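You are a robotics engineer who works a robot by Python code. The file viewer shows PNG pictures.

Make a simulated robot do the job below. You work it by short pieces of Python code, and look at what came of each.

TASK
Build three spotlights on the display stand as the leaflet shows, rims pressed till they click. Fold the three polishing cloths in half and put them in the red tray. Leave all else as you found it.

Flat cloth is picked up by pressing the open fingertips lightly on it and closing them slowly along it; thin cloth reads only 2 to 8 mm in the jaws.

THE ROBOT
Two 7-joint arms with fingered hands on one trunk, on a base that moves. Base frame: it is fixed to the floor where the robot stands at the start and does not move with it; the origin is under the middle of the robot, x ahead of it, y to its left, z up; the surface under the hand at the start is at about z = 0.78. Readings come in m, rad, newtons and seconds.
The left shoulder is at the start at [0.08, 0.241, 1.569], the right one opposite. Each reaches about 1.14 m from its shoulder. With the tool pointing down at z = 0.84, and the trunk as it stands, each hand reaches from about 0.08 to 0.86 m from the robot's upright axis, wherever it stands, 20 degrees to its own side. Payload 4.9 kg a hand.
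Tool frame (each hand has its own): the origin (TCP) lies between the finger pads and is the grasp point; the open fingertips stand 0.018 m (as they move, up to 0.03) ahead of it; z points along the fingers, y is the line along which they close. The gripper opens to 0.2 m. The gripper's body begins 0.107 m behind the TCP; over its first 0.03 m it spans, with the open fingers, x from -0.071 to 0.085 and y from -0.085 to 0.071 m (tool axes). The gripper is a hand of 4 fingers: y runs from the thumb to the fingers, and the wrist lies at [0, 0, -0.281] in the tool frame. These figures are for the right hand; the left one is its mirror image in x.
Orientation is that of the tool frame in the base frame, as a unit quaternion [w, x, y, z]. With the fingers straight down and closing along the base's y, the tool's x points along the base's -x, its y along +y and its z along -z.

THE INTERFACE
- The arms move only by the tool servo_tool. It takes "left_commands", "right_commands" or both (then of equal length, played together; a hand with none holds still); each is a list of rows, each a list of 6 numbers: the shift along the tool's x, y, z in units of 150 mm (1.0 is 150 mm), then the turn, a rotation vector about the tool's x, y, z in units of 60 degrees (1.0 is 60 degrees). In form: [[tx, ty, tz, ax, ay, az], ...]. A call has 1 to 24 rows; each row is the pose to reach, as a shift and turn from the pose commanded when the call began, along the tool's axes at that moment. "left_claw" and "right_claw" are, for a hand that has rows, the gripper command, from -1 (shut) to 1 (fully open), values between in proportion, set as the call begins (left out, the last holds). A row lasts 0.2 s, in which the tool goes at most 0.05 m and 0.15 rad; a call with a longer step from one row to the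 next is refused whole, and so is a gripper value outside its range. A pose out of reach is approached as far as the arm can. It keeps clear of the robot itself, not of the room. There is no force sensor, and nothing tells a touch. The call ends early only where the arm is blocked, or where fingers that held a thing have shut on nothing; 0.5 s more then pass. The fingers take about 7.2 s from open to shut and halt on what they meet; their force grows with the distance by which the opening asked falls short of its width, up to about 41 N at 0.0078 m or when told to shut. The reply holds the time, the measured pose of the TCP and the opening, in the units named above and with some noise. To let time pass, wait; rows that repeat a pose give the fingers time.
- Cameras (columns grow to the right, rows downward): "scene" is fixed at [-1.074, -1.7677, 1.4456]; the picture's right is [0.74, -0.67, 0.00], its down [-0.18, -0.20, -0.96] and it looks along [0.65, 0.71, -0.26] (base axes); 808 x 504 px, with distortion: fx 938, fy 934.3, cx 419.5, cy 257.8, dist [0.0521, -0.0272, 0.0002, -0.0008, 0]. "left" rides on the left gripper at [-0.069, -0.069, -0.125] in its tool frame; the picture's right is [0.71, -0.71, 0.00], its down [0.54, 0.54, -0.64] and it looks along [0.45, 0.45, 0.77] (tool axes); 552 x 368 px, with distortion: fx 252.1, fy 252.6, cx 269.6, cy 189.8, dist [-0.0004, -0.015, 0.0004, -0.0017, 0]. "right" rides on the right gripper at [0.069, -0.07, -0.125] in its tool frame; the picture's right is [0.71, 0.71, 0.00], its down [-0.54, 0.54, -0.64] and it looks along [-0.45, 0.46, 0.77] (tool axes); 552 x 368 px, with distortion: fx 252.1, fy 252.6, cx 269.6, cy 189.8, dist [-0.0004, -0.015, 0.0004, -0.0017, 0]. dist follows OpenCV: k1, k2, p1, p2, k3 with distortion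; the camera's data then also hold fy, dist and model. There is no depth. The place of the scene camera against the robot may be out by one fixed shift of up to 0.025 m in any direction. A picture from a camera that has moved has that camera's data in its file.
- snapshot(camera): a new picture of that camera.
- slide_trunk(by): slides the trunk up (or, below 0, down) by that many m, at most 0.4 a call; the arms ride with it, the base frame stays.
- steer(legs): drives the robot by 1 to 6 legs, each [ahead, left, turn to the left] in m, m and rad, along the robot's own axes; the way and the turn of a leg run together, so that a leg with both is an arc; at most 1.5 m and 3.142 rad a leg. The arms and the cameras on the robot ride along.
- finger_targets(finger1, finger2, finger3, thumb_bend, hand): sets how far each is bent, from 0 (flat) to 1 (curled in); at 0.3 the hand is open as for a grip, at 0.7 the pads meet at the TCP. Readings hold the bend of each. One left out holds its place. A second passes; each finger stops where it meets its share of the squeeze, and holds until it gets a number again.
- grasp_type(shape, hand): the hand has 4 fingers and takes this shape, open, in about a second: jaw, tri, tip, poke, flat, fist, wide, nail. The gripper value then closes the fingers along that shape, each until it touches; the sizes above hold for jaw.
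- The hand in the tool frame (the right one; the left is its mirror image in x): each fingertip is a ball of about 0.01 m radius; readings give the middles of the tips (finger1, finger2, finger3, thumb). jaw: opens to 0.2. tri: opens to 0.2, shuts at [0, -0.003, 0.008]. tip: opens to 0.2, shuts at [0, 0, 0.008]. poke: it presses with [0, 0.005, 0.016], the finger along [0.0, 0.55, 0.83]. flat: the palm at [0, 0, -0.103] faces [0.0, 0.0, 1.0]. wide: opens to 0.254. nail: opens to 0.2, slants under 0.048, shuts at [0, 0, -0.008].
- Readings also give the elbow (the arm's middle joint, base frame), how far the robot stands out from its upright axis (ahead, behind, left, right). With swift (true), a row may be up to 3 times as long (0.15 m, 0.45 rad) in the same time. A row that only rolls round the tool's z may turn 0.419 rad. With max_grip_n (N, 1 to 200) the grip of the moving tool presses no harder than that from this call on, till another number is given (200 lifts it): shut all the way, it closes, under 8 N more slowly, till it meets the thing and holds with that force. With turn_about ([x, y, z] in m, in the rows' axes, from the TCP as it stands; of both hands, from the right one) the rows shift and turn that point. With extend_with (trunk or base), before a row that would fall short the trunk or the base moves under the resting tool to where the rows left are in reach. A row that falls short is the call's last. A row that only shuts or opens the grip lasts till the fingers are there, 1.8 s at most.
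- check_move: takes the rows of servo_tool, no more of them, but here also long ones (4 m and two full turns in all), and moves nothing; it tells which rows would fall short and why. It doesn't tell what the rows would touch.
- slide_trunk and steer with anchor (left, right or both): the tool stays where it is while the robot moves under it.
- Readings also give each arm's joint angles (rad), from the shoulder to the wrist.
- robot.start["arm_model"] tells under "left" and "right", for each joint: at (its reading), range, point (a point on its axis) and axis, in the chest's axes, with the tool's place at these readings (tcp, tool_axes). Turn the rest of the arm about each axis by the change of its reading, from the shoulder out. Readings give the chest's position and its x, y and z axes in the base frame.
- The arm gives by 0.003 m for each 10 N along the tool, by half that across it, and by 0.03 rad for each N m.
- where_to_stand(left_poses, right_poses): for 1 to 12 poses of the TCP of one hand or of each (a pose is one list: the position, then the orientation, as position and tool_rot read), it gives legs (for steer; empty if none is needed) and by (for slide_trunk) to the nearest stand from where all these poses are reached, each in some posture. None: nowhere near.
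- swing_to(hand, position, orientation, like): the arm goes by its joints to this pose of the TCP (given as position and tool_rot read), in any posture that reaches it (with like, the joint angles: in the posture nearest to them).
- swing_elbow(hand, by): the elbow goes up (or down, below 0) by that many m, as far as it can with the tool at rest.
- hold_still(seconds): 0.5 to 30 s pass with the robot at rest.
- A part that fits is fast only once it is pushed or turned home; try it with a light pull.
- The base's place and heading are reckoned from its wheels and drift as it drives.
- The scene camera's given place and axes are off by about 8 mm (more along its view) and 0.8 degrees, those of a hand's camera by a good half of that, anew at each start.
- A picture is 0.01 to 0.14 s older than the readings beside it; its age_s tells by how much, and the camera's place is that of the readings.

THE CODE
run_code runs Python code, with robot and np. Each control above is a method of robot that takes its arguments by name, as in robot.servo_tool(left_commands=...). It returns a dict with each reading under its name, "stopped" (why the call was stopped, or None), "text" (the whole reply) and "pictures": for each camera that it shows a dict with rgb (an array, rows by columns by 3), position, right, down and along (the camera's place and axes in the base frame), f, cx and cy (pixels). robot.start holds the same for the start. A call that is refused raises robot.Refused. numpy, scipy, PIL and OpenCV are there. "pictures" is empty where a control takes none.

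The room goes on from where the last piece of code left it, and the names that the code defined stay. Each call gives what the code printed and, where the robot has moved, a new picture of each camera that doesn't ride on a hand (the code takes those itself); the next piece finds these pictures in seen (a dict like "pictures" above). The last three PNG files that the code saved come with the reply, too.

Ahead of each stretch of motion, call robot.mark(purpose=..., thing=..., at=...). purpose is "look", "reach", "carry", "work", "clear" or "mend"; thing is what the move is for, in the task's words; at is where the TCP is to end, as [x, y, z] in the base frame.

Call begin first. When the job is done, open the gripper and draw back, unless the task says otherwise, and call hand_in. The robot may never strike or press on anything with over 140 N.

Request:
begin()

```text
The code runs in /workdir/runs/start0.
clock: 0.0
left_position: [0.5873, 0.0196, 0.9983]
left_tool_rot: [-0.001, -0.001, 1.0, 0.001]
left_width: 0.1999
left_shape: jaw
left_bend: [0.3, 0.3, 0.3, 0.3]
left_fingertips: [[-0.1101, 0.0006, 0.0082], [0.0003, 0.1108, 0.0077], [0.1102, 0.0002, 0.0082], [0.0004, -0.1095, 0.008]]
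left_joint angles: [-1.384, 0.784, 1.538, 1.73, -0.791, -1.705, 1.295]
left_elbow: [0.18, -0.062, 1.253]
right_position: [0.3713, -0.4554, 0.9289]
right_tool_rot: [0.0, 0.0, 1.0, 0.0]
right_width: 0.1999
right_shape: jaw
right_bend: [0.3, 0.3, 0.3, 0.3]
right_fingertips: [[0.1082, -0.0004, 0.008], [0.0, 0.1093, 0.0079], [-0.1092, -0.0001, 0.0085], [0.0004, -0.1094, 0.0077]]
right_joint angles: [-0.857, -0.593, 1.011, 2.086, 0.497, -1.717, -1.555]
right_elbow: [-0.045, -0.439, 1.186]
trunk travel left (down, up): [-0.587, 0.253]
robot x, y, heading: [-0.0003, -0.0011, 0.001]
stands out: [0.71, 0.3, 0.34, 0.58]
chest position: [0.0036, -0.0038, 1.569]
chest axes: [[1.0, 0.0001, -0.0022], [-0.0001, 1.0, 0.0024], [0.0022, -0.0024, 1.0]]
at 0 s; pictures: scene
```

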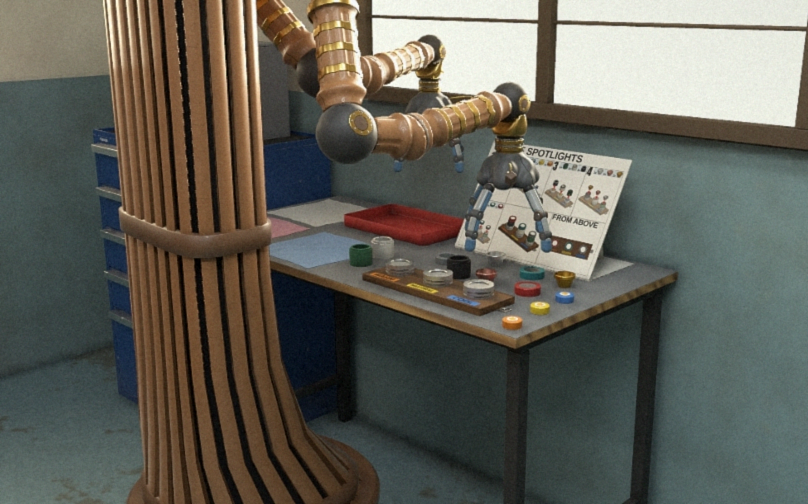

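```python
from PIL import Image
import cv2, json
def save(p,name,scale=1,crop=None):
    im=Image.fromarray(p['rgb'])
    if crop: im=im.crop(crop)
    if scale!=1: im=im.resize((int(im.width*scale),int(im.height*scale)),Image.LANCZOS)
    im.save(name)
print(robot.start.keys())
print(robot.start['arm_model'])
L0=robot.snapshot(camera='left'); R0=robot.snapshot(camera='right'); S0=robot.snapshot(camera='scene')
print(L0['text'])
for k,v in L0['pictures']['left'].items():
    if k!='rgb': print(k,v)
save(L0['pictures']['left'],'l.png',2);save(R0['pictures']['right'],'r.png',2);save(S0['pictures']['scene'],'s.png',3,(250,120,700,370))
```

```text
dict_keys(['stopped', 'text', 'clock', 'left_position', 'left_tool_rot', 'left_width', 'left_shape', 'left_bend', 'left_fingertips', 'left_joint angles', 'left_elbow', 'right_position', 'right_tool_rot', 'right_width', 'right_shape', 'right_bend', 'right_fingertips', 'right_joint angles', 'right_elbow', 'trunk travel left (down, up)', 'robot x, y, heading', 'stands out', 'chest position', 'chest axes', 'pictures', 'arm_model'])
{'left': {'at': [-1.3837, 0.78313, 1.53764, 1.73032, -0.79081, -1.70588, 1.29556], 'range': [[-1.8675, 1.8675], [-1.15192, 2.16421], [-2.56563, 2.56563], [0.03491, 2.56563], [-2.86234, 2.86234], [-2.00713, 2.00713], [-3.00197, 3.00197]], 'point': [[0.0762, 0.245, 0.11], [0.0765, 0.2447, -0.0003], [0.0943, 0.1515, -0.0951], [0.1767, -0.0593, -0.3153], [0.3145, -0.0508, -0.3259], [0.5819, 0.0253, -0.2874], [0.5821, 0.0251, -0.3574]], 'axis': [[-0.0022, 0.0024, 1.0], [-0.9826, -0.1859, -0.0017], [-0.1328, 0.6949, 0.7068], [0.0975, -0.7005, 0.707], [-0.9527, -0.2711, -0.1371], [0.2731, -0.962, 0.004], [-0.0035, 0.0032, 1.0]], 'slides': [False, False, False, False, False, False, False], 'tcp': [0.5829, 0.0244,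 -0.5681], 'tool_axes': [[-1.0, -0.0015, -0.0035], [-0.0014, 1.0, -0.0032], [0.0035, -0.0032, -1.0]]}, 'right': {'at': [-0.85731, -0.59411, 1.0102, 2.08514, 0.49794, -1.71775, -1.55526], 'range': [[-1.8675, 1.8675], [-1.15192, 2.16421], [-2.56563, 2.56563], [0.03491, 2.56563], [-2.86234, 2.86234], [-2.00713, 2.00713], [-3.00197, 3.00197]], 'point': [[0.0762, -0.2369, 0.1112], [0.0765, -0.2371, 0.0009], [0.0276, -0.2942, -0.1103], [-0.048, -0.4365, -0.3818], [0.0884, -0.4542, -0.3978], [0.3658, -0.4497, -0.3555], [0.3661, -0.45, -0.4254]], 'axis': [[0.0022, -0.0024, -1.0], [0.7561, -0.6544, 0.0033], [-0.3644, -0.4252, -0.8285], [-0.0583, -0.8775, 0.476], [0.9884, 0.0161, 0.1508], [0.0156, -0.9999, 0.0044], [0.0045, -0.0044, -1.0]], 'slides': [False, False, False, False, False, False, False], 'tcp': [0.3671, -0.4509, -0.6362], 'tool_axes': [[-1.0, -0.0002, -0.0045], [-0.0002, 1.0, -0.0044], [0.0045, -0.0044, -1.0]]}}
taken
position [ 0.6569 -0.0493  1.1236]
right [-7.064e-01 -7.078e-01  1.000e-04]
down [-0.5418  0.5409  0.6435]
along [-0.4555  0.4545 -0.7655]
f 252.1
cx 269.6
cy 189.8
fy 252.6
dist [-0.0004 -0.015   0.0004 -0.0017  0.    ]
model radial
age_s 0.068
at 0 s; pictures: l.png, r.png, s.png
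```

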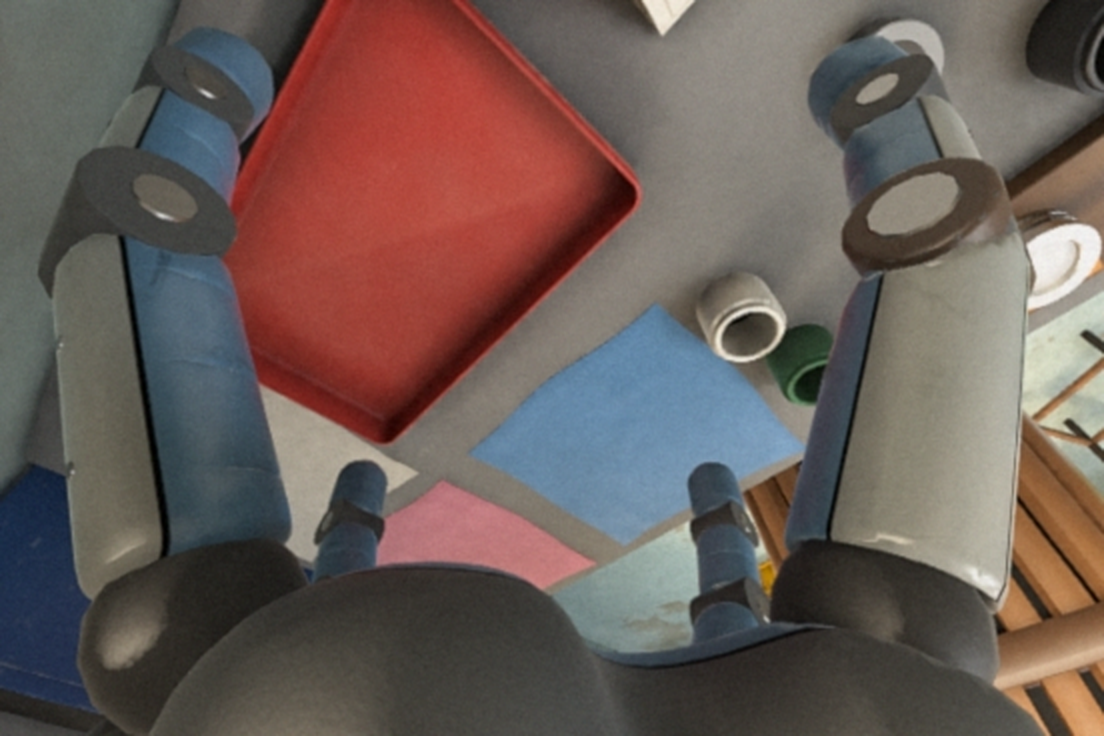

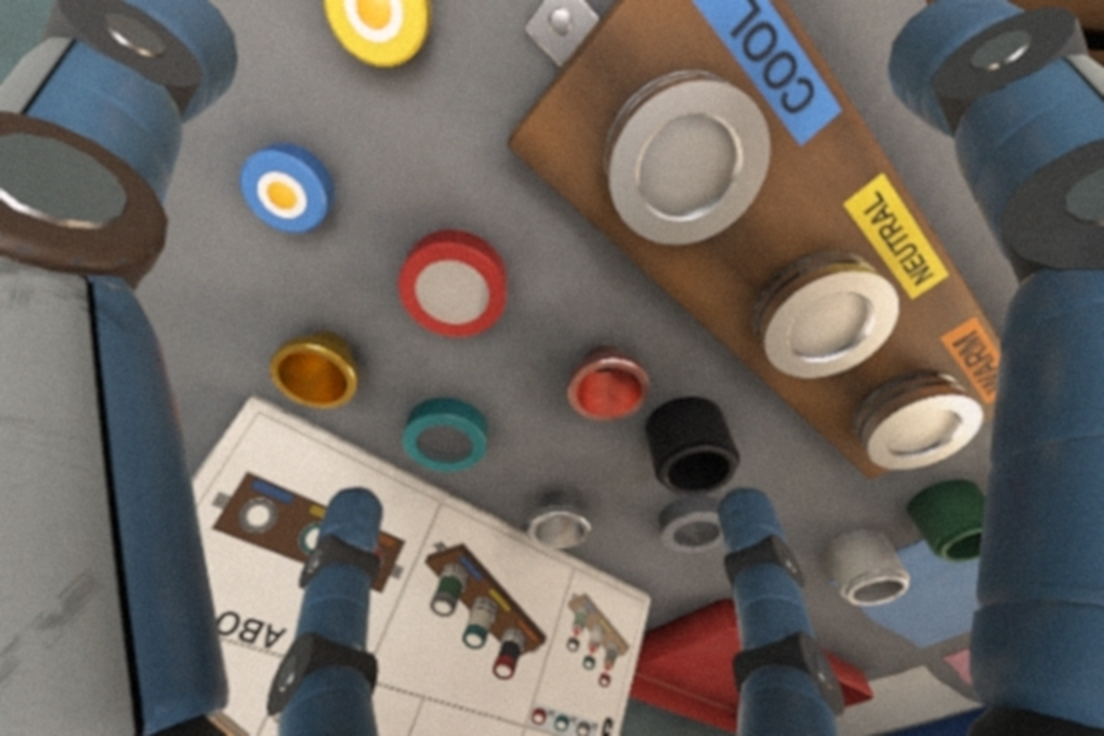

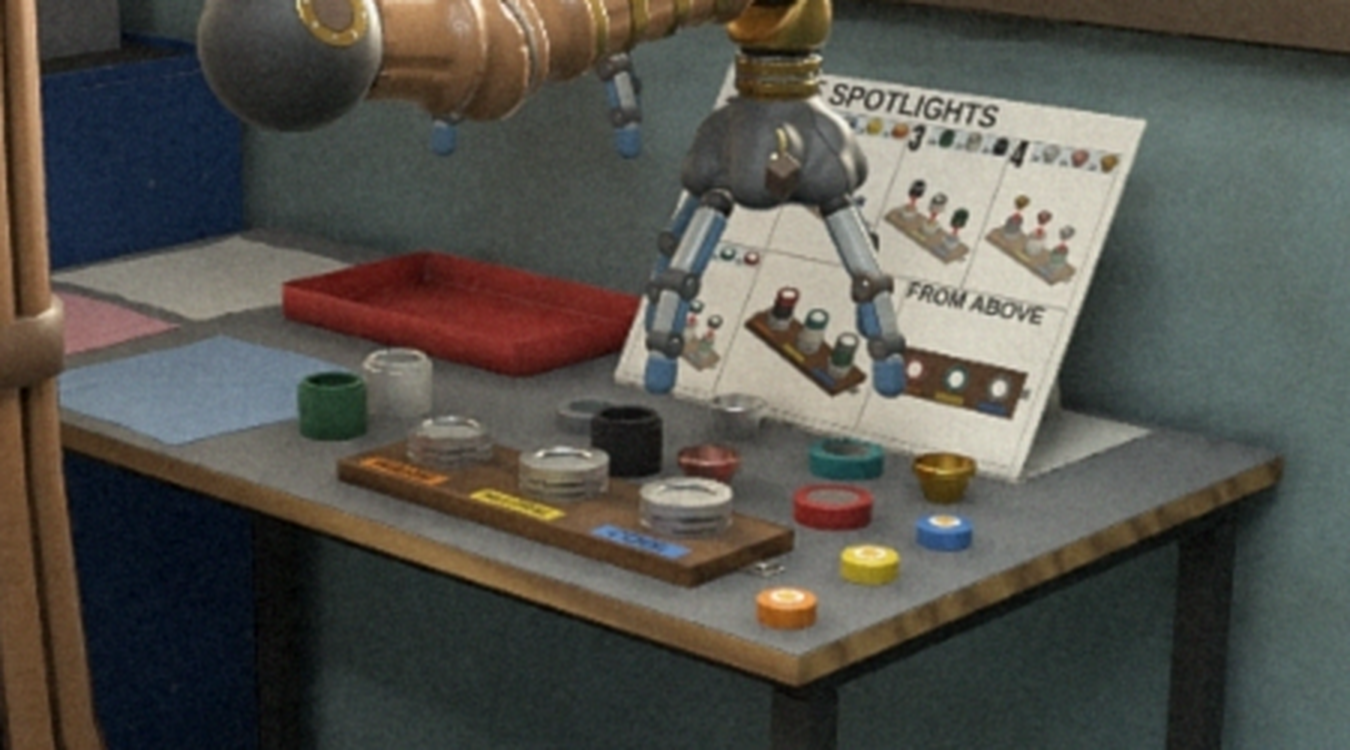

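```python
from scipy.spatial.transform import Rotation as Rot
def avg(cam,n=8):
    ps=[robot.snapshot(camera=cam)['pictures'][cam] for i in range(n)]
    p=dict(ps[-1]); p['rgb']=np.clip(np.mean([q['rgb'].astype(float) for q in ps],0)+.5,0,255).astype(np.uint8)
    for k in ['position','right','down','along']:
        p[k]=np.mean([q[k] for q in ps],0)
    return p
def KD(p):
    return np.array([[p['f'],0,p['cx']],[0,p.get('fy',p['f']),p['cy']],[0,0,1.]]),np.array(p['dist'],float)
def Rcam(p):
    M=np.array([p['right'],p['down'],p['along']],float)
    u,s,vt=np.linalg.svd(M); return u@vt
def ray(p,uv):
    K,D=KD(p); n=cv2.undistortPoints(np.array(uv,float).reshape(-1,1,2),K,D).reshape(-1,2)
    d=np.c_[n,np.ones(len(n))]@Rcam(p); return d/np.linalg.norm(d,axis=1)[:,None]
def onz(p,uv,z):
    d=ray(p,uv); o=np.array(p['position']); t=(z-o[2])/d[:,2]; return (o+d*t[:,None]).squeeze()
def proj(p,P):
    K,D=KD(p); Pc=(np.array(P,float).reshape(-1,3)-p['position'])@Rcam(p).T
    return cv2.projectPoints(Pc,np.zeros(3),np.zeros(3),K,D)[0].reshape(-1,2).squeeze()
def tri(pairs):
    A=np.zeros((3,3));b=np.zeros(3)
    for p,uv in pairs:
        d=ray(p,uv)[0];M=np.eye(3)-np.outer(d,d);A+=M;b+=M@p['position']
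    X=np.linalg.solve(A,b);return X,[np.round(proj(p,X)-uv,1) for p,uv in pairs]
def ortho(p,z,xr,yr,res=0.0005):
    # top view: up=+x, left=+y
    xs=np.arange(xr[1],xr[0],-res);ys=np.arange(yr[1],yr[0],-res)
    X,Y=np.meshgrid(xs,ys,indexing='ij');P=np.stack([X,Y,np.full_like(X,z)],-1).reshape(-1,3)
    uv=proj(p,P).reshape(len(xs),len(ys),2).astype(np.float32)
    Pc=((P-p['position'])@Rcam(p).T); bad=((Pc[:,2]<=0)|(np.hypot(Pc[:,0],Pc[:,1])>1.8*Pc[:,2])).reshape(len(xs),len(ys)); uv[bad]=-10
    return cv2.remap(p['rgb'],uv[...,0],uv[...,1],cv2.INTER_CUBIC)
S0=avg('scene',12);L0=avg('left',8);R0=avg('right',12)
print({k:v for k,v in S0.items() if k!='rgb'})
save(S0,'s.png',7,(450,135,640,290))
save(S0,'s2.png',5,(330,225,600,345))
im=Image.fromarray(R0['rgb']).crop((80,180,340,368)).rotate(180).resize((1300,940),Image.LANCZOS);im.save('r.png')
```

```text
{'position': array([-1.074 , -1.7677,  1.4456]), 'right': array([ 0.741 , -0.6715,  0.    ]), 'down': array([-0.177 , -0.1953, -0.9647]), 'along': array([ 0.6477,  0.7148, -0.2635]), 'f': 938.0, 'cx': 419.5, 'cy': 257.8, 'fy': 934.3, 'dist': array([ 0.0521, -0.0272,  0.0002, -0.0008,  0.    ]), 'model': 'radial', 'age_s': 0.084}
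at 0 s; pictures: s.png, s2.png, r.png
```

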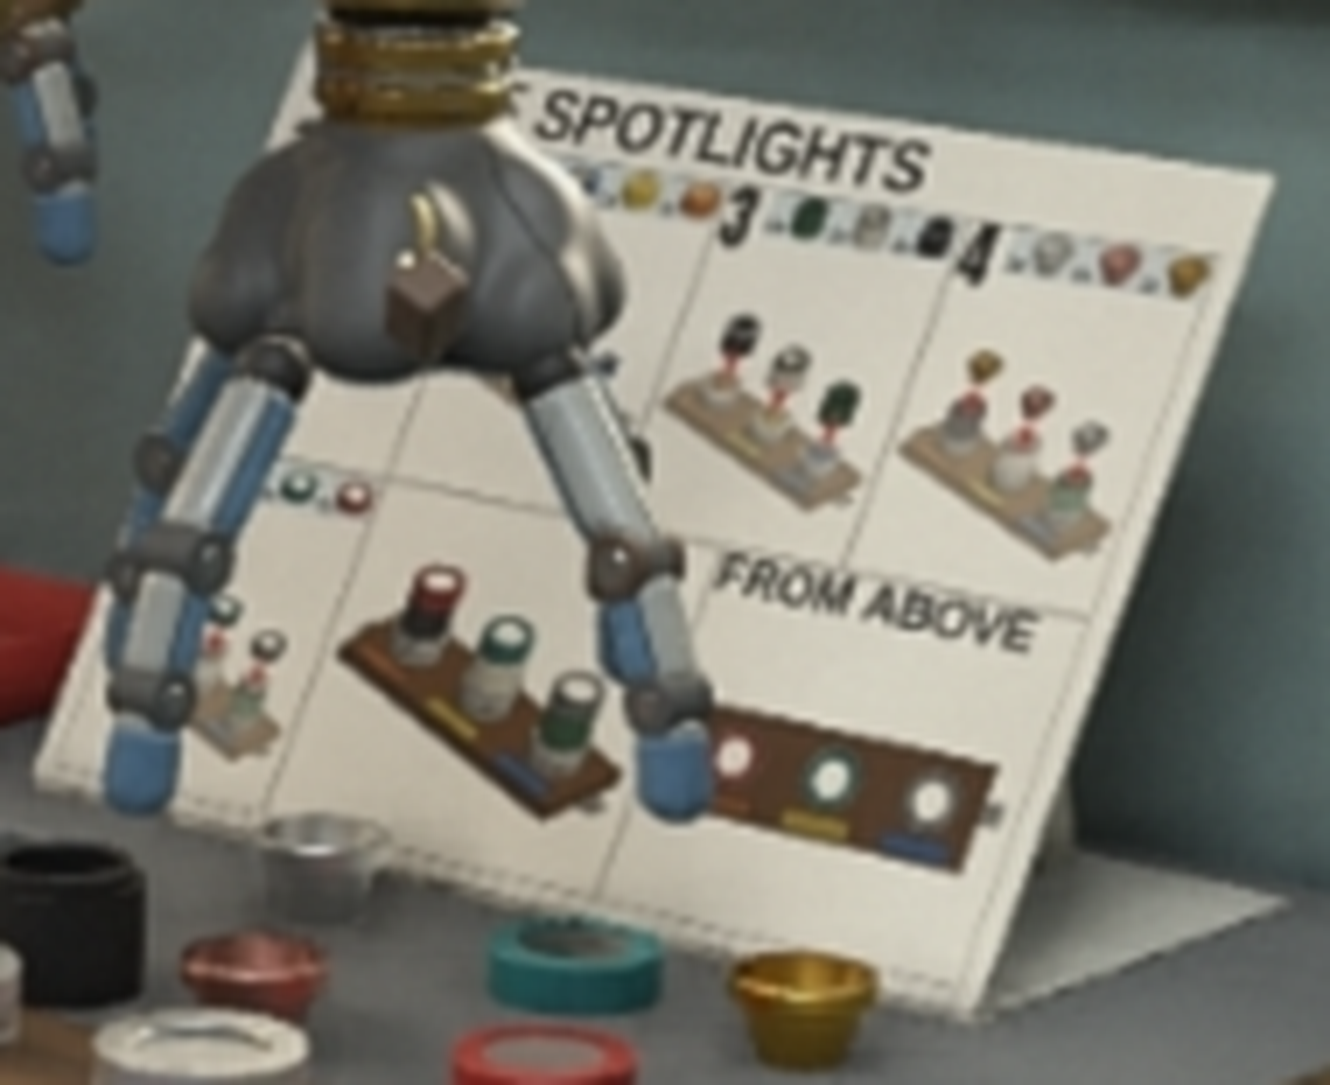

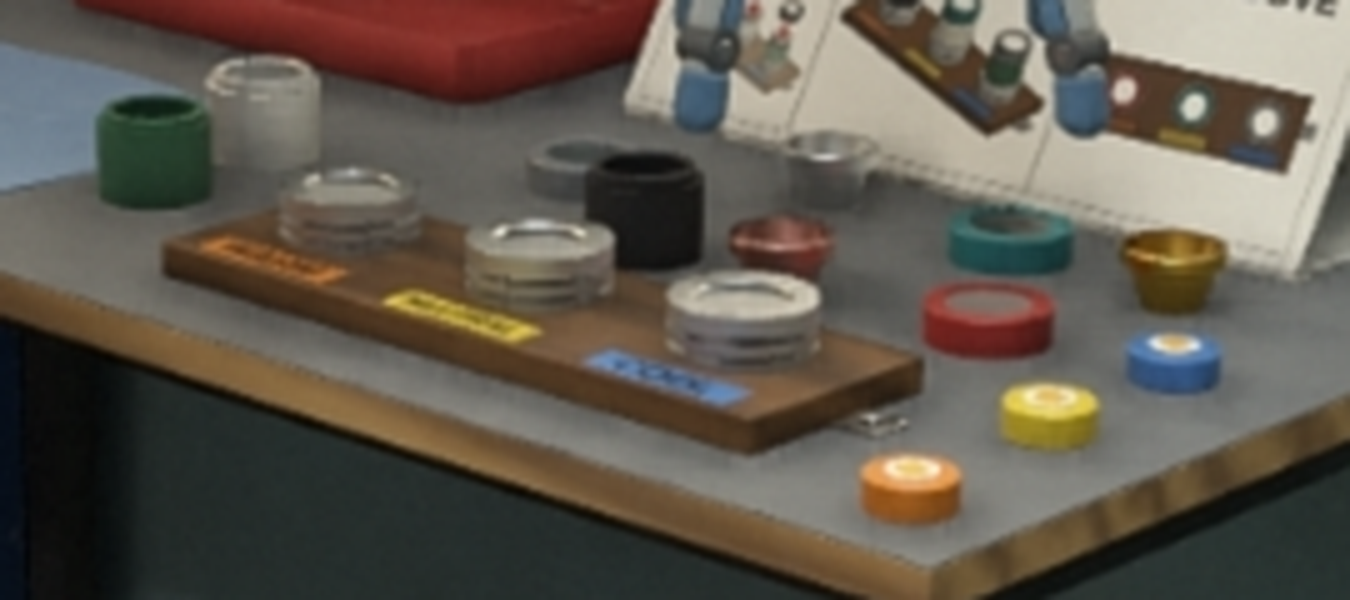

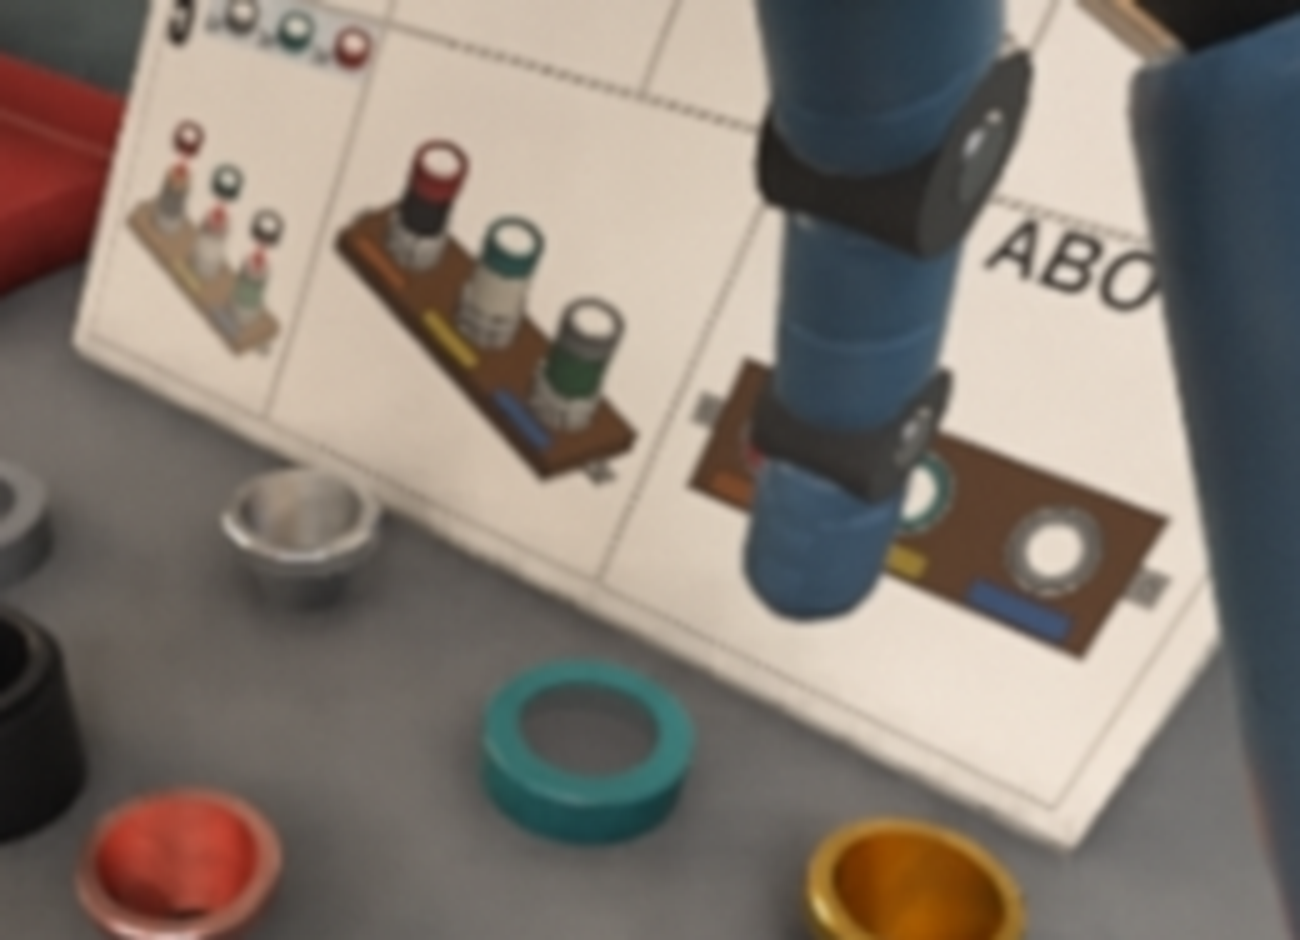

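```python
from PIL import ImageDraw
def orthosave(p,z,xr,yr,name,res=0.0005,step=0.05):
    im=Image.fromarray(ortho(p,z,xr,yr,res));d=ImageDraw.Draw(im)
    for x in np.arange(np.ceil(xr[0]/step)*step,xr[1],step):
        v=(xr[1]-x)/res; d.line([(0,v),(12,v)],fill=(255,255,0)); d.text((14,v-5),'%.2f'%x,fill=(255,255,0))
        for y in np.arange(np.ceil(yr[0]/step)*step,yr[1],step):
            u=(yr[1]-y)/res; d.line([(u-3,v),(u+3,v)],fill=(0,255,255)); d.line([(u,v-3),(u,v+3)],fill=(0,255,255))
    for y in np.arange(np.ceil(yr[0]/step)*step,yr[1],step):
        u=(yr[1]-y)/res; d.line([(u,0),(u,12)],fill=(255,255,0)); d.text((u-12,14),'%.2f'%y,fill=(255,255,0))
    im.save(name)
orthosave(R0,0.78,(0.2,0.8),(-0.65,0.05),'a.png',0.0006)
orthosave(L0,0.78,(0.2,0.9),(-0.3,0.6),'b.png',0.0008)
orthosave(S0,0.78,(0.15,0.95),(-0.7,0.7),'c.png',0.0011,0.1)
```

```text
at 0 s; pictures: a.png, b.png, c.png
```

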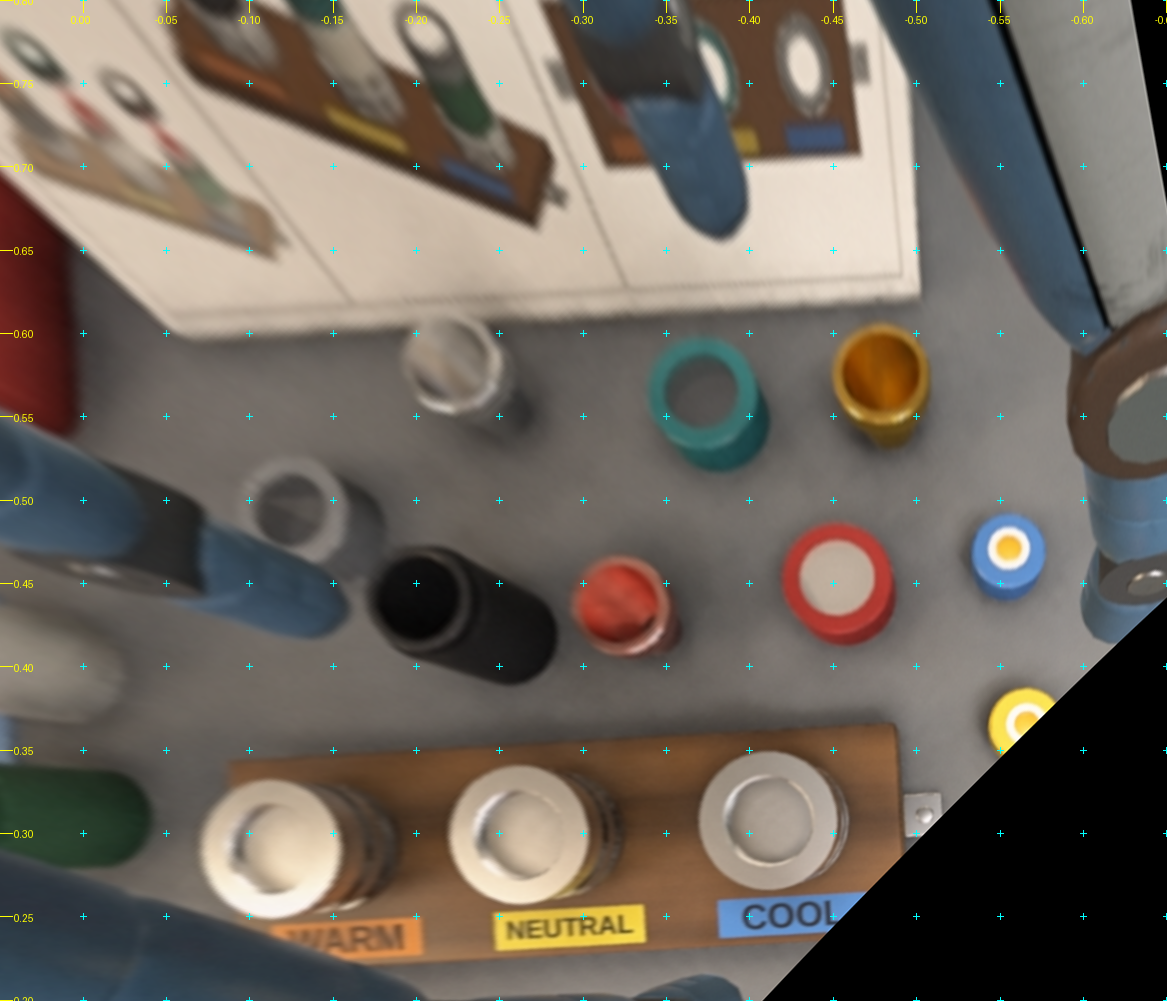

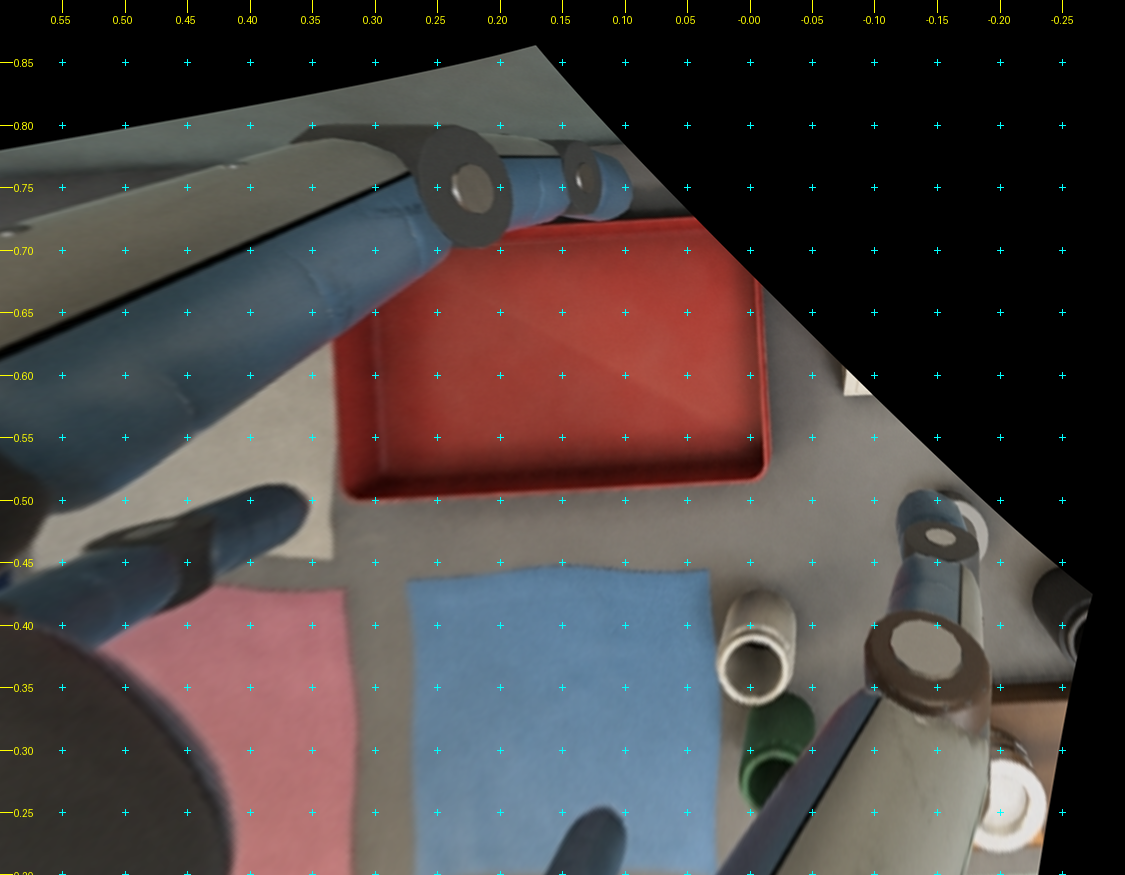

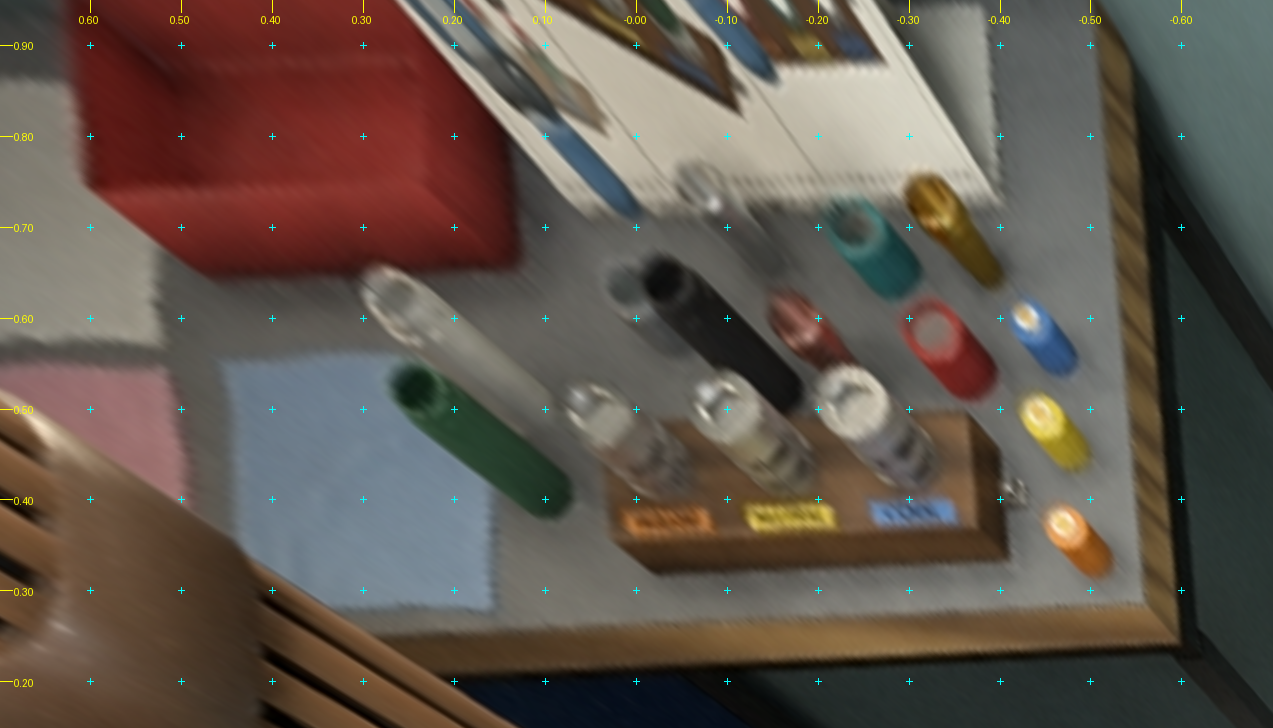

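```python
DOWN=np.diag([-1.,1,-1])
def Ry(yaw_deg): return Rot.from_euler('z',yaw_deg,degrees=True).as_matrix()@DOWN
def q2R(q): return Rot.from_quat([q[1],q[2],q[3],q[0]]).as_matrix()
def R2q(R):
    q=Rot.from_matrix(R).as_quat(); return [float(q[3]),float(q[0]),float(q[1]),float(q[2])]
cmd={h:[np.array(robot.start[h+'_position'],float),q2R(robot.start[h+'_tool_rot'])] for h in('left','right')}
last=robot.start; LOG=[]
def path(h,wps,v=0.04,w=0.12,blend=0.03,minrows=1):
    """wps: list of (pos,R or None); smooth path with eased ends, list of (pos,R)"""
    P=[cmd[h][0]];Rs=[cmd[h][1]]
    for p,R in wps:
        P.append(np.array(p,float));Rs.append(Rs[-1] if R is None else R)
    # dense polyline, cost in rows
    dp=[P[0]];dr=[np.zeros(3)];R0_=Rs[0]
    rv=[Rot.from_matrix(R@R0_.T).as_rotvec() for R in Rs]
    for i in range(len(P)-1):
        n=max(2,int(max(np.linalg.norm(P[i+1]-P[i]),np.linalg.norm(rv[i+1]-rv[i])*v/w)/0.001))
        for s in np.arange(1,n+1)/n:
            dp.append(P[i]+(P[i+1]-P[i])*s);dr.append(rv[i]+(rv[i+1]-rv[i])*s)
    dp=np.array(dp);dr=np.array(dr)
    if len(P)>2 and blend>0:
        k=int(blend/0.001);N=len(dp);a=dp.copy();b=dr.copy()
        for i in range(N):
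            m=min(k,i,N-1-i);a[i]=dp[i-m:i+m+1].mean(0);b[i]=dr[i-m:i+m+1].mean(0)
        dp,dr=a,b
    c=np.r_[0,np.cumsum(np.maximum(np.linalg.norm(np.diff(dp,axis=0),axis=1)/v,np.linalg.norm(np.diff(dr,axis=0),axis=1)/w)+1e-9)]
    n=max(minrows,int(np.ceil(c[-1]+(1.2 if c[-1]>1 else 0))))
    sp=np.ones(n)
    if n>=3: sp[0]=0.5;sp[-1]=0.35
    if n>=6: sp[-2]=0.8
    s=np.cumsum(sp)/sp.sum()*c[-1]
    return [(np.array([np.interp(t,c,dp[:,j]) for j in range(3)]),Rot.from_rotvec([np.interp(t,c,dr[:,j]) for j in range(3)]).as_matrix()@R0_) for t in s]
def rows(h,poses):
    p0,R0_=cmd[h]
    return [[float(x) for x in np.r_[R0_.T@(p-p0)/0.15,Rot.from_matrix(R0_.T@R).as_rotvec()/(np.pi/3)]] for p,R in poses]
def show(r,hs=('right',)):
    for h in hs:
        p=np.array(r[h+'_position']);R=q2R(r[h+'_tool_rot'])
        print(h,'t',r['clock'],'pos',np.round(p,4),'err mm',np.round((p-cmd[h][0])*1000,1),'rot err deg',np.round(np.degrees(Rot.from_matrix(R@cmd[h][1].T).as_rotvec()),2),'w',r[h+'_width'],'stop',r['stopped'])
        print('   tips',r[h+'_fingertips'],'bend',r[h+'_bend'])
def play(right=None,left=None,rw=None,lw=None,quiet=False,**kw):
    global last
    P={'right':right,'left':left};P={h:list(v) for h,v in P.items() if v is not None}
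    n=max(len(v) for v in P.values())
    for h in P: P[h]+= [P[h][-1]]*(n-len(P[h]))
    for i in range(0,n,24):
        a=dict(kw)
        for h in P:
            a[h+'_commands']=rows(h,P[h][i:i+24])
            w_={'right':rw,'left':lw}[h]
            if w_ is not None and i==0: a[h+'_claw']=float(np.clip(w_/0.1-1,-1,1))
        r=robot.servo_tool(**a);last=r;LOG.append(r)
        for h in P: cmd[h]=[P[h][i:i+24][-1][0].copy(),P[h][i:i+24][-1][1].copy()]
        if r['stopped']:
            print('STOPPED',r['text']);break
    if not quiet: show(r,list(P))
    return r
def stay(h,n=1): return [(cmd[h][0].copy(),cmd[h][1].copy())]*n
def mark(purpose,thing,at): robot.mark(purpose=purpose,thing=thing,at=[float(x) for x in at])
V={'R0':R0}
tgt=[0.459,-0.554,0.875]
mark('reach','blue LED module',[0.459,-0.554,0.815])
r=play(right=path('right',[([0.44,-0.535,0.915],Ry(0)),(tgt,Ry(0))],minrows=14),rw=0.068)
print(r['text'])
V['R1']=avg('right',6);S1=avg('scene',16)
save(V['R1'],'r.png',2);save(S1,'s.png',7,(450,135,640,290))
```

```text
right t 3.8 pos [ 0.458  -0.5532  0.8767] err mm [-1.   0.8  1.7] rot err deg [0.11 0.   0.  ] w 0.0674 stop None
   tips [[0.0439, -0.0002, 0.0088], [-0.0005, 0.0444, 0.0084], [-0.0438, 0.0002, 0.0082], [0.0008, -0.0441, 0.0078]] bend [0.56, 0.56, 0.56, 0.57]
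clock: 3.8
left_position: [0.5873, 0.0194, 0.998]
left_tool_rot: [-0.001, -0.001, 1.0, 0.002]
left_width: 0.1999
left_shape: jaw
left_bend: [0.3, 0.3, 0.3, 0.3]
left_fingertips: [[-0.1101, 0.0006, 0.0082], [0.0003, 0.1108, 0.0077], [0.1102, 0.0002, 0.0082], [0.0004, -0.1095, 0.008]]
left_joint angles: [-1.384, 0.782, 1.538, 1.73, -0.791, -1.705, 1.297]
left_elbow: [0.179, -0.062, 1.253]
right_position: [0.458, -0.5532, 0.8767]
right_tool_rot: [0.0, 0.0, 1.0, 0.001]
right_width: 0.0674
right_shape: jaw
right_bend: [0.56, 0.56, 0.56, 0.57]
right_fingertips: [[0.0439, -0.0002, 0.0088], [-0.0005, 0.0444, 0.0084], [-0.0438, 0.0002, 0.0082], [0.0008, -0.0441, 0.0078]]
right_joint angles: [-1.251, -0.529, 1.452, 1.682, 0.524, -1.604, -1.731]
right_elbow: [0.05, -0.464, 1.181]
right joints allow a turn about the tool's z of: [5.061, -1.745]
trunk travel left (down, up): [-0.587, 0.253]
robot x, y, heading: [-0.0003, -0.0011, 0.001]
stands out: [0.71, 0.3, 0.34, 0.65]
chest position: [0.0042, -0.0043, 1.5694]
chest axes: [[1.0, 0.0001, -0.0027], [-0.0001, 1.0, 0.0027], [0.0027, -0.0027, 1.0]]
at 4 s; pictures: scene, r.png, s.png
```

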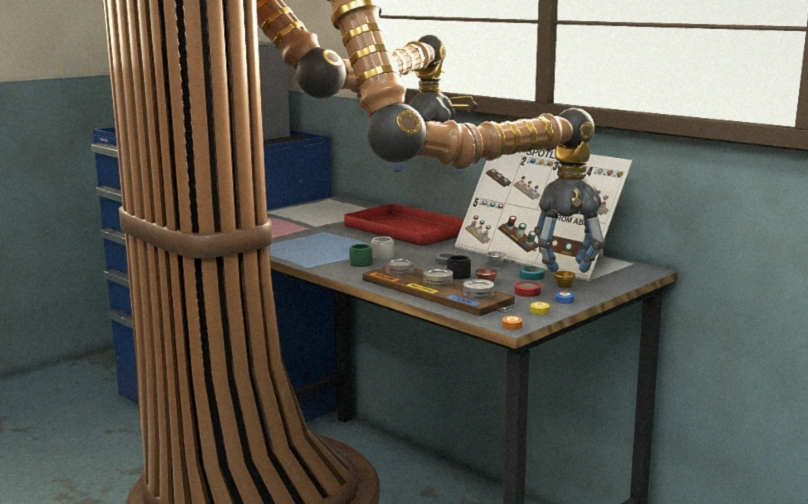

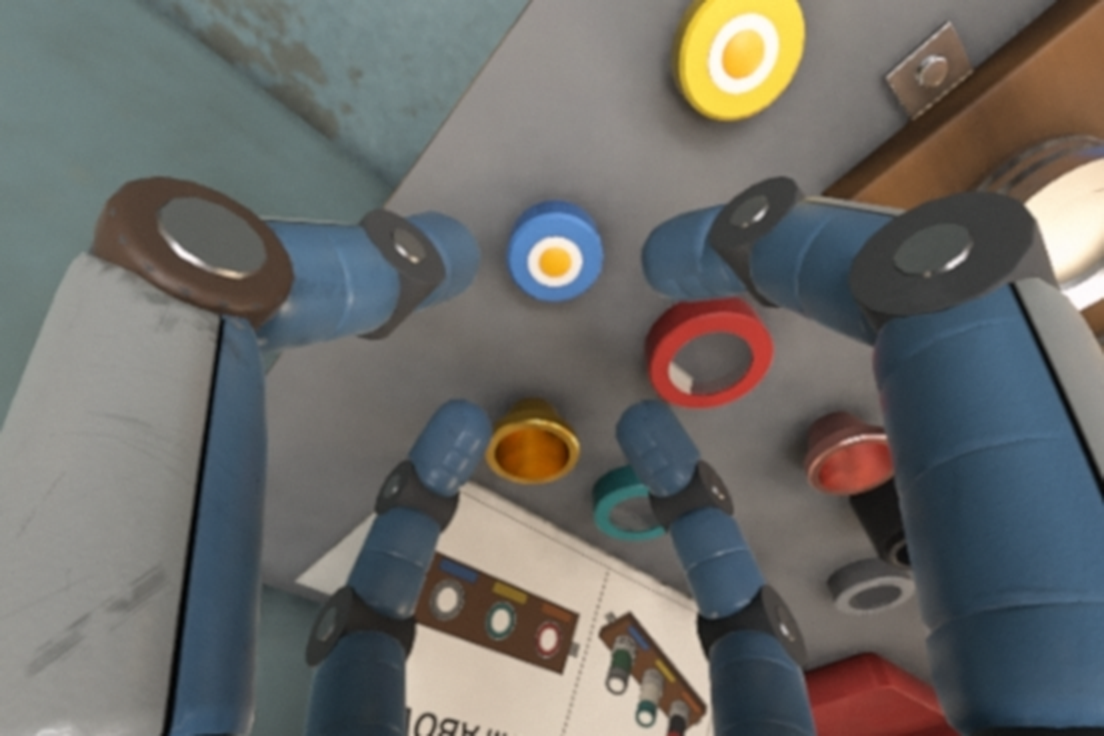

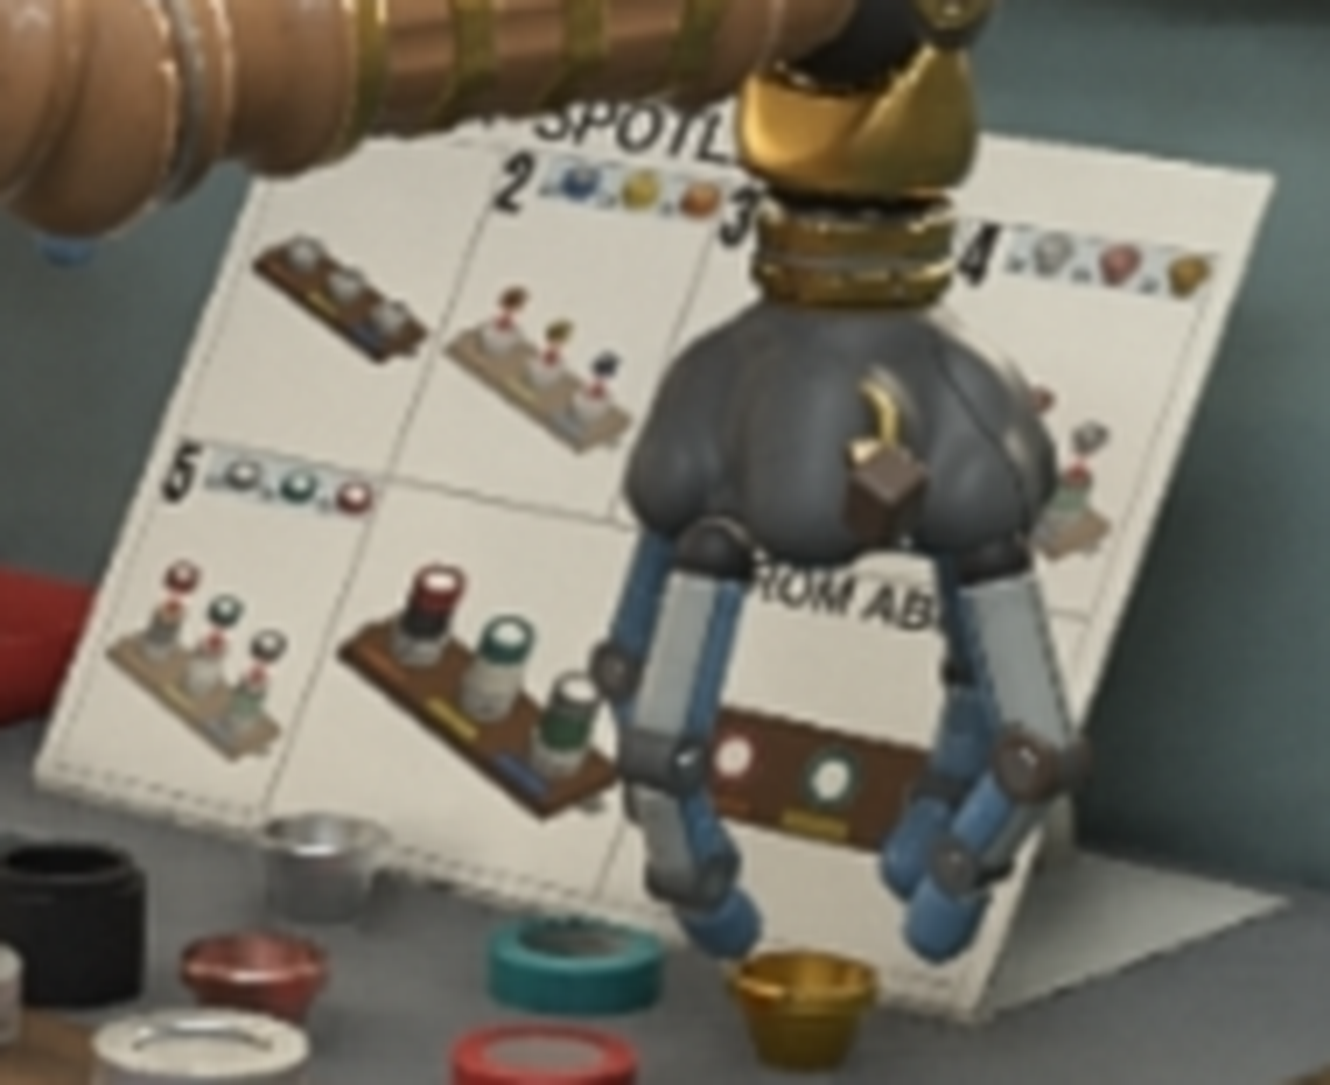

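```python
R1=V['R1']
MOUNT=np.array([0.069,-0.07,-0.125])
for k in V: print(k,V[k]['position'],V[k]['right'],V[k]['down'],V[k]['along'])
def t2(a,b): 
    X,e=tri([(R0,(np.array(a)+.5)/2-.5),(R1,(np.array(b)+.5)/2-.5)]);return np.round(X,4),e
print('blue',t2((281,194),(555,263)))
print('yellow',t2((374,8),(742,54)))
print('redrim',t2((452,292),(710,362)))
print('gold',t2((314,374),(533,452)))
print('screw',t2((561,21),(932,70)))
print('leaf corner',t2((252,397),(468,482)))
print('grey rim',t2((694,531),(873,592)))
save(R0,'a.png',4,(240,0,552,260));save(R0,'b.png',5,(100,0,360,260));save(R1,'c.png',4,(220,0,552,320))
```

```text
R0 [ 0.3025 -0.526   1.0531] [-0.707   0.7072 -0.0009] [0.5414 0.5419 0.6428] [ 0.4551  0.454  -0.7661]
R1 [ 0.3891 -0.6239  1.0008] [-7.068e-01  7.074e-01 -3.000e-04] [0.5416 0.5414 0.643 ] [ 0.455   0.4543 -0.7659]
blue (array([ 0.4521, -0.5519,  0.8116]), [array([-0.1,  0.8]), array([ 0.2, -0.9])])
yellow (array([ 0.3591, -0.5613,  0.8092]), [array([0. , 0.6]), array([ 0.2, -0.7])])
redrim (array([ 0.4367, -0.4603,  0.8094]), [array([ 0., -0.]), array([-0.,  0.])])
gold (array([ 0.5311, -0.4867,  0.8228]), [array([-0.2,  0.6]), array([ 0.2, -0.7])])
screw (array([ 0.3106, -0.5054,  0.796 ]), [array([-0. ,  0.5]), array([ 0.2, -0.5])])
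leaf corner (array([ 0.5581, -0.5058,  0.8374]), [array([-0.5,  0.9]), array([ 0.4, -1.1])])
grey rim (array([ 0.4728, -0.1705,  0.8074]), [array([ 0.1, -0.4]), array([-0.1,  0.5])])
at 4 s; pictures: a.png, b.png, c.png
```

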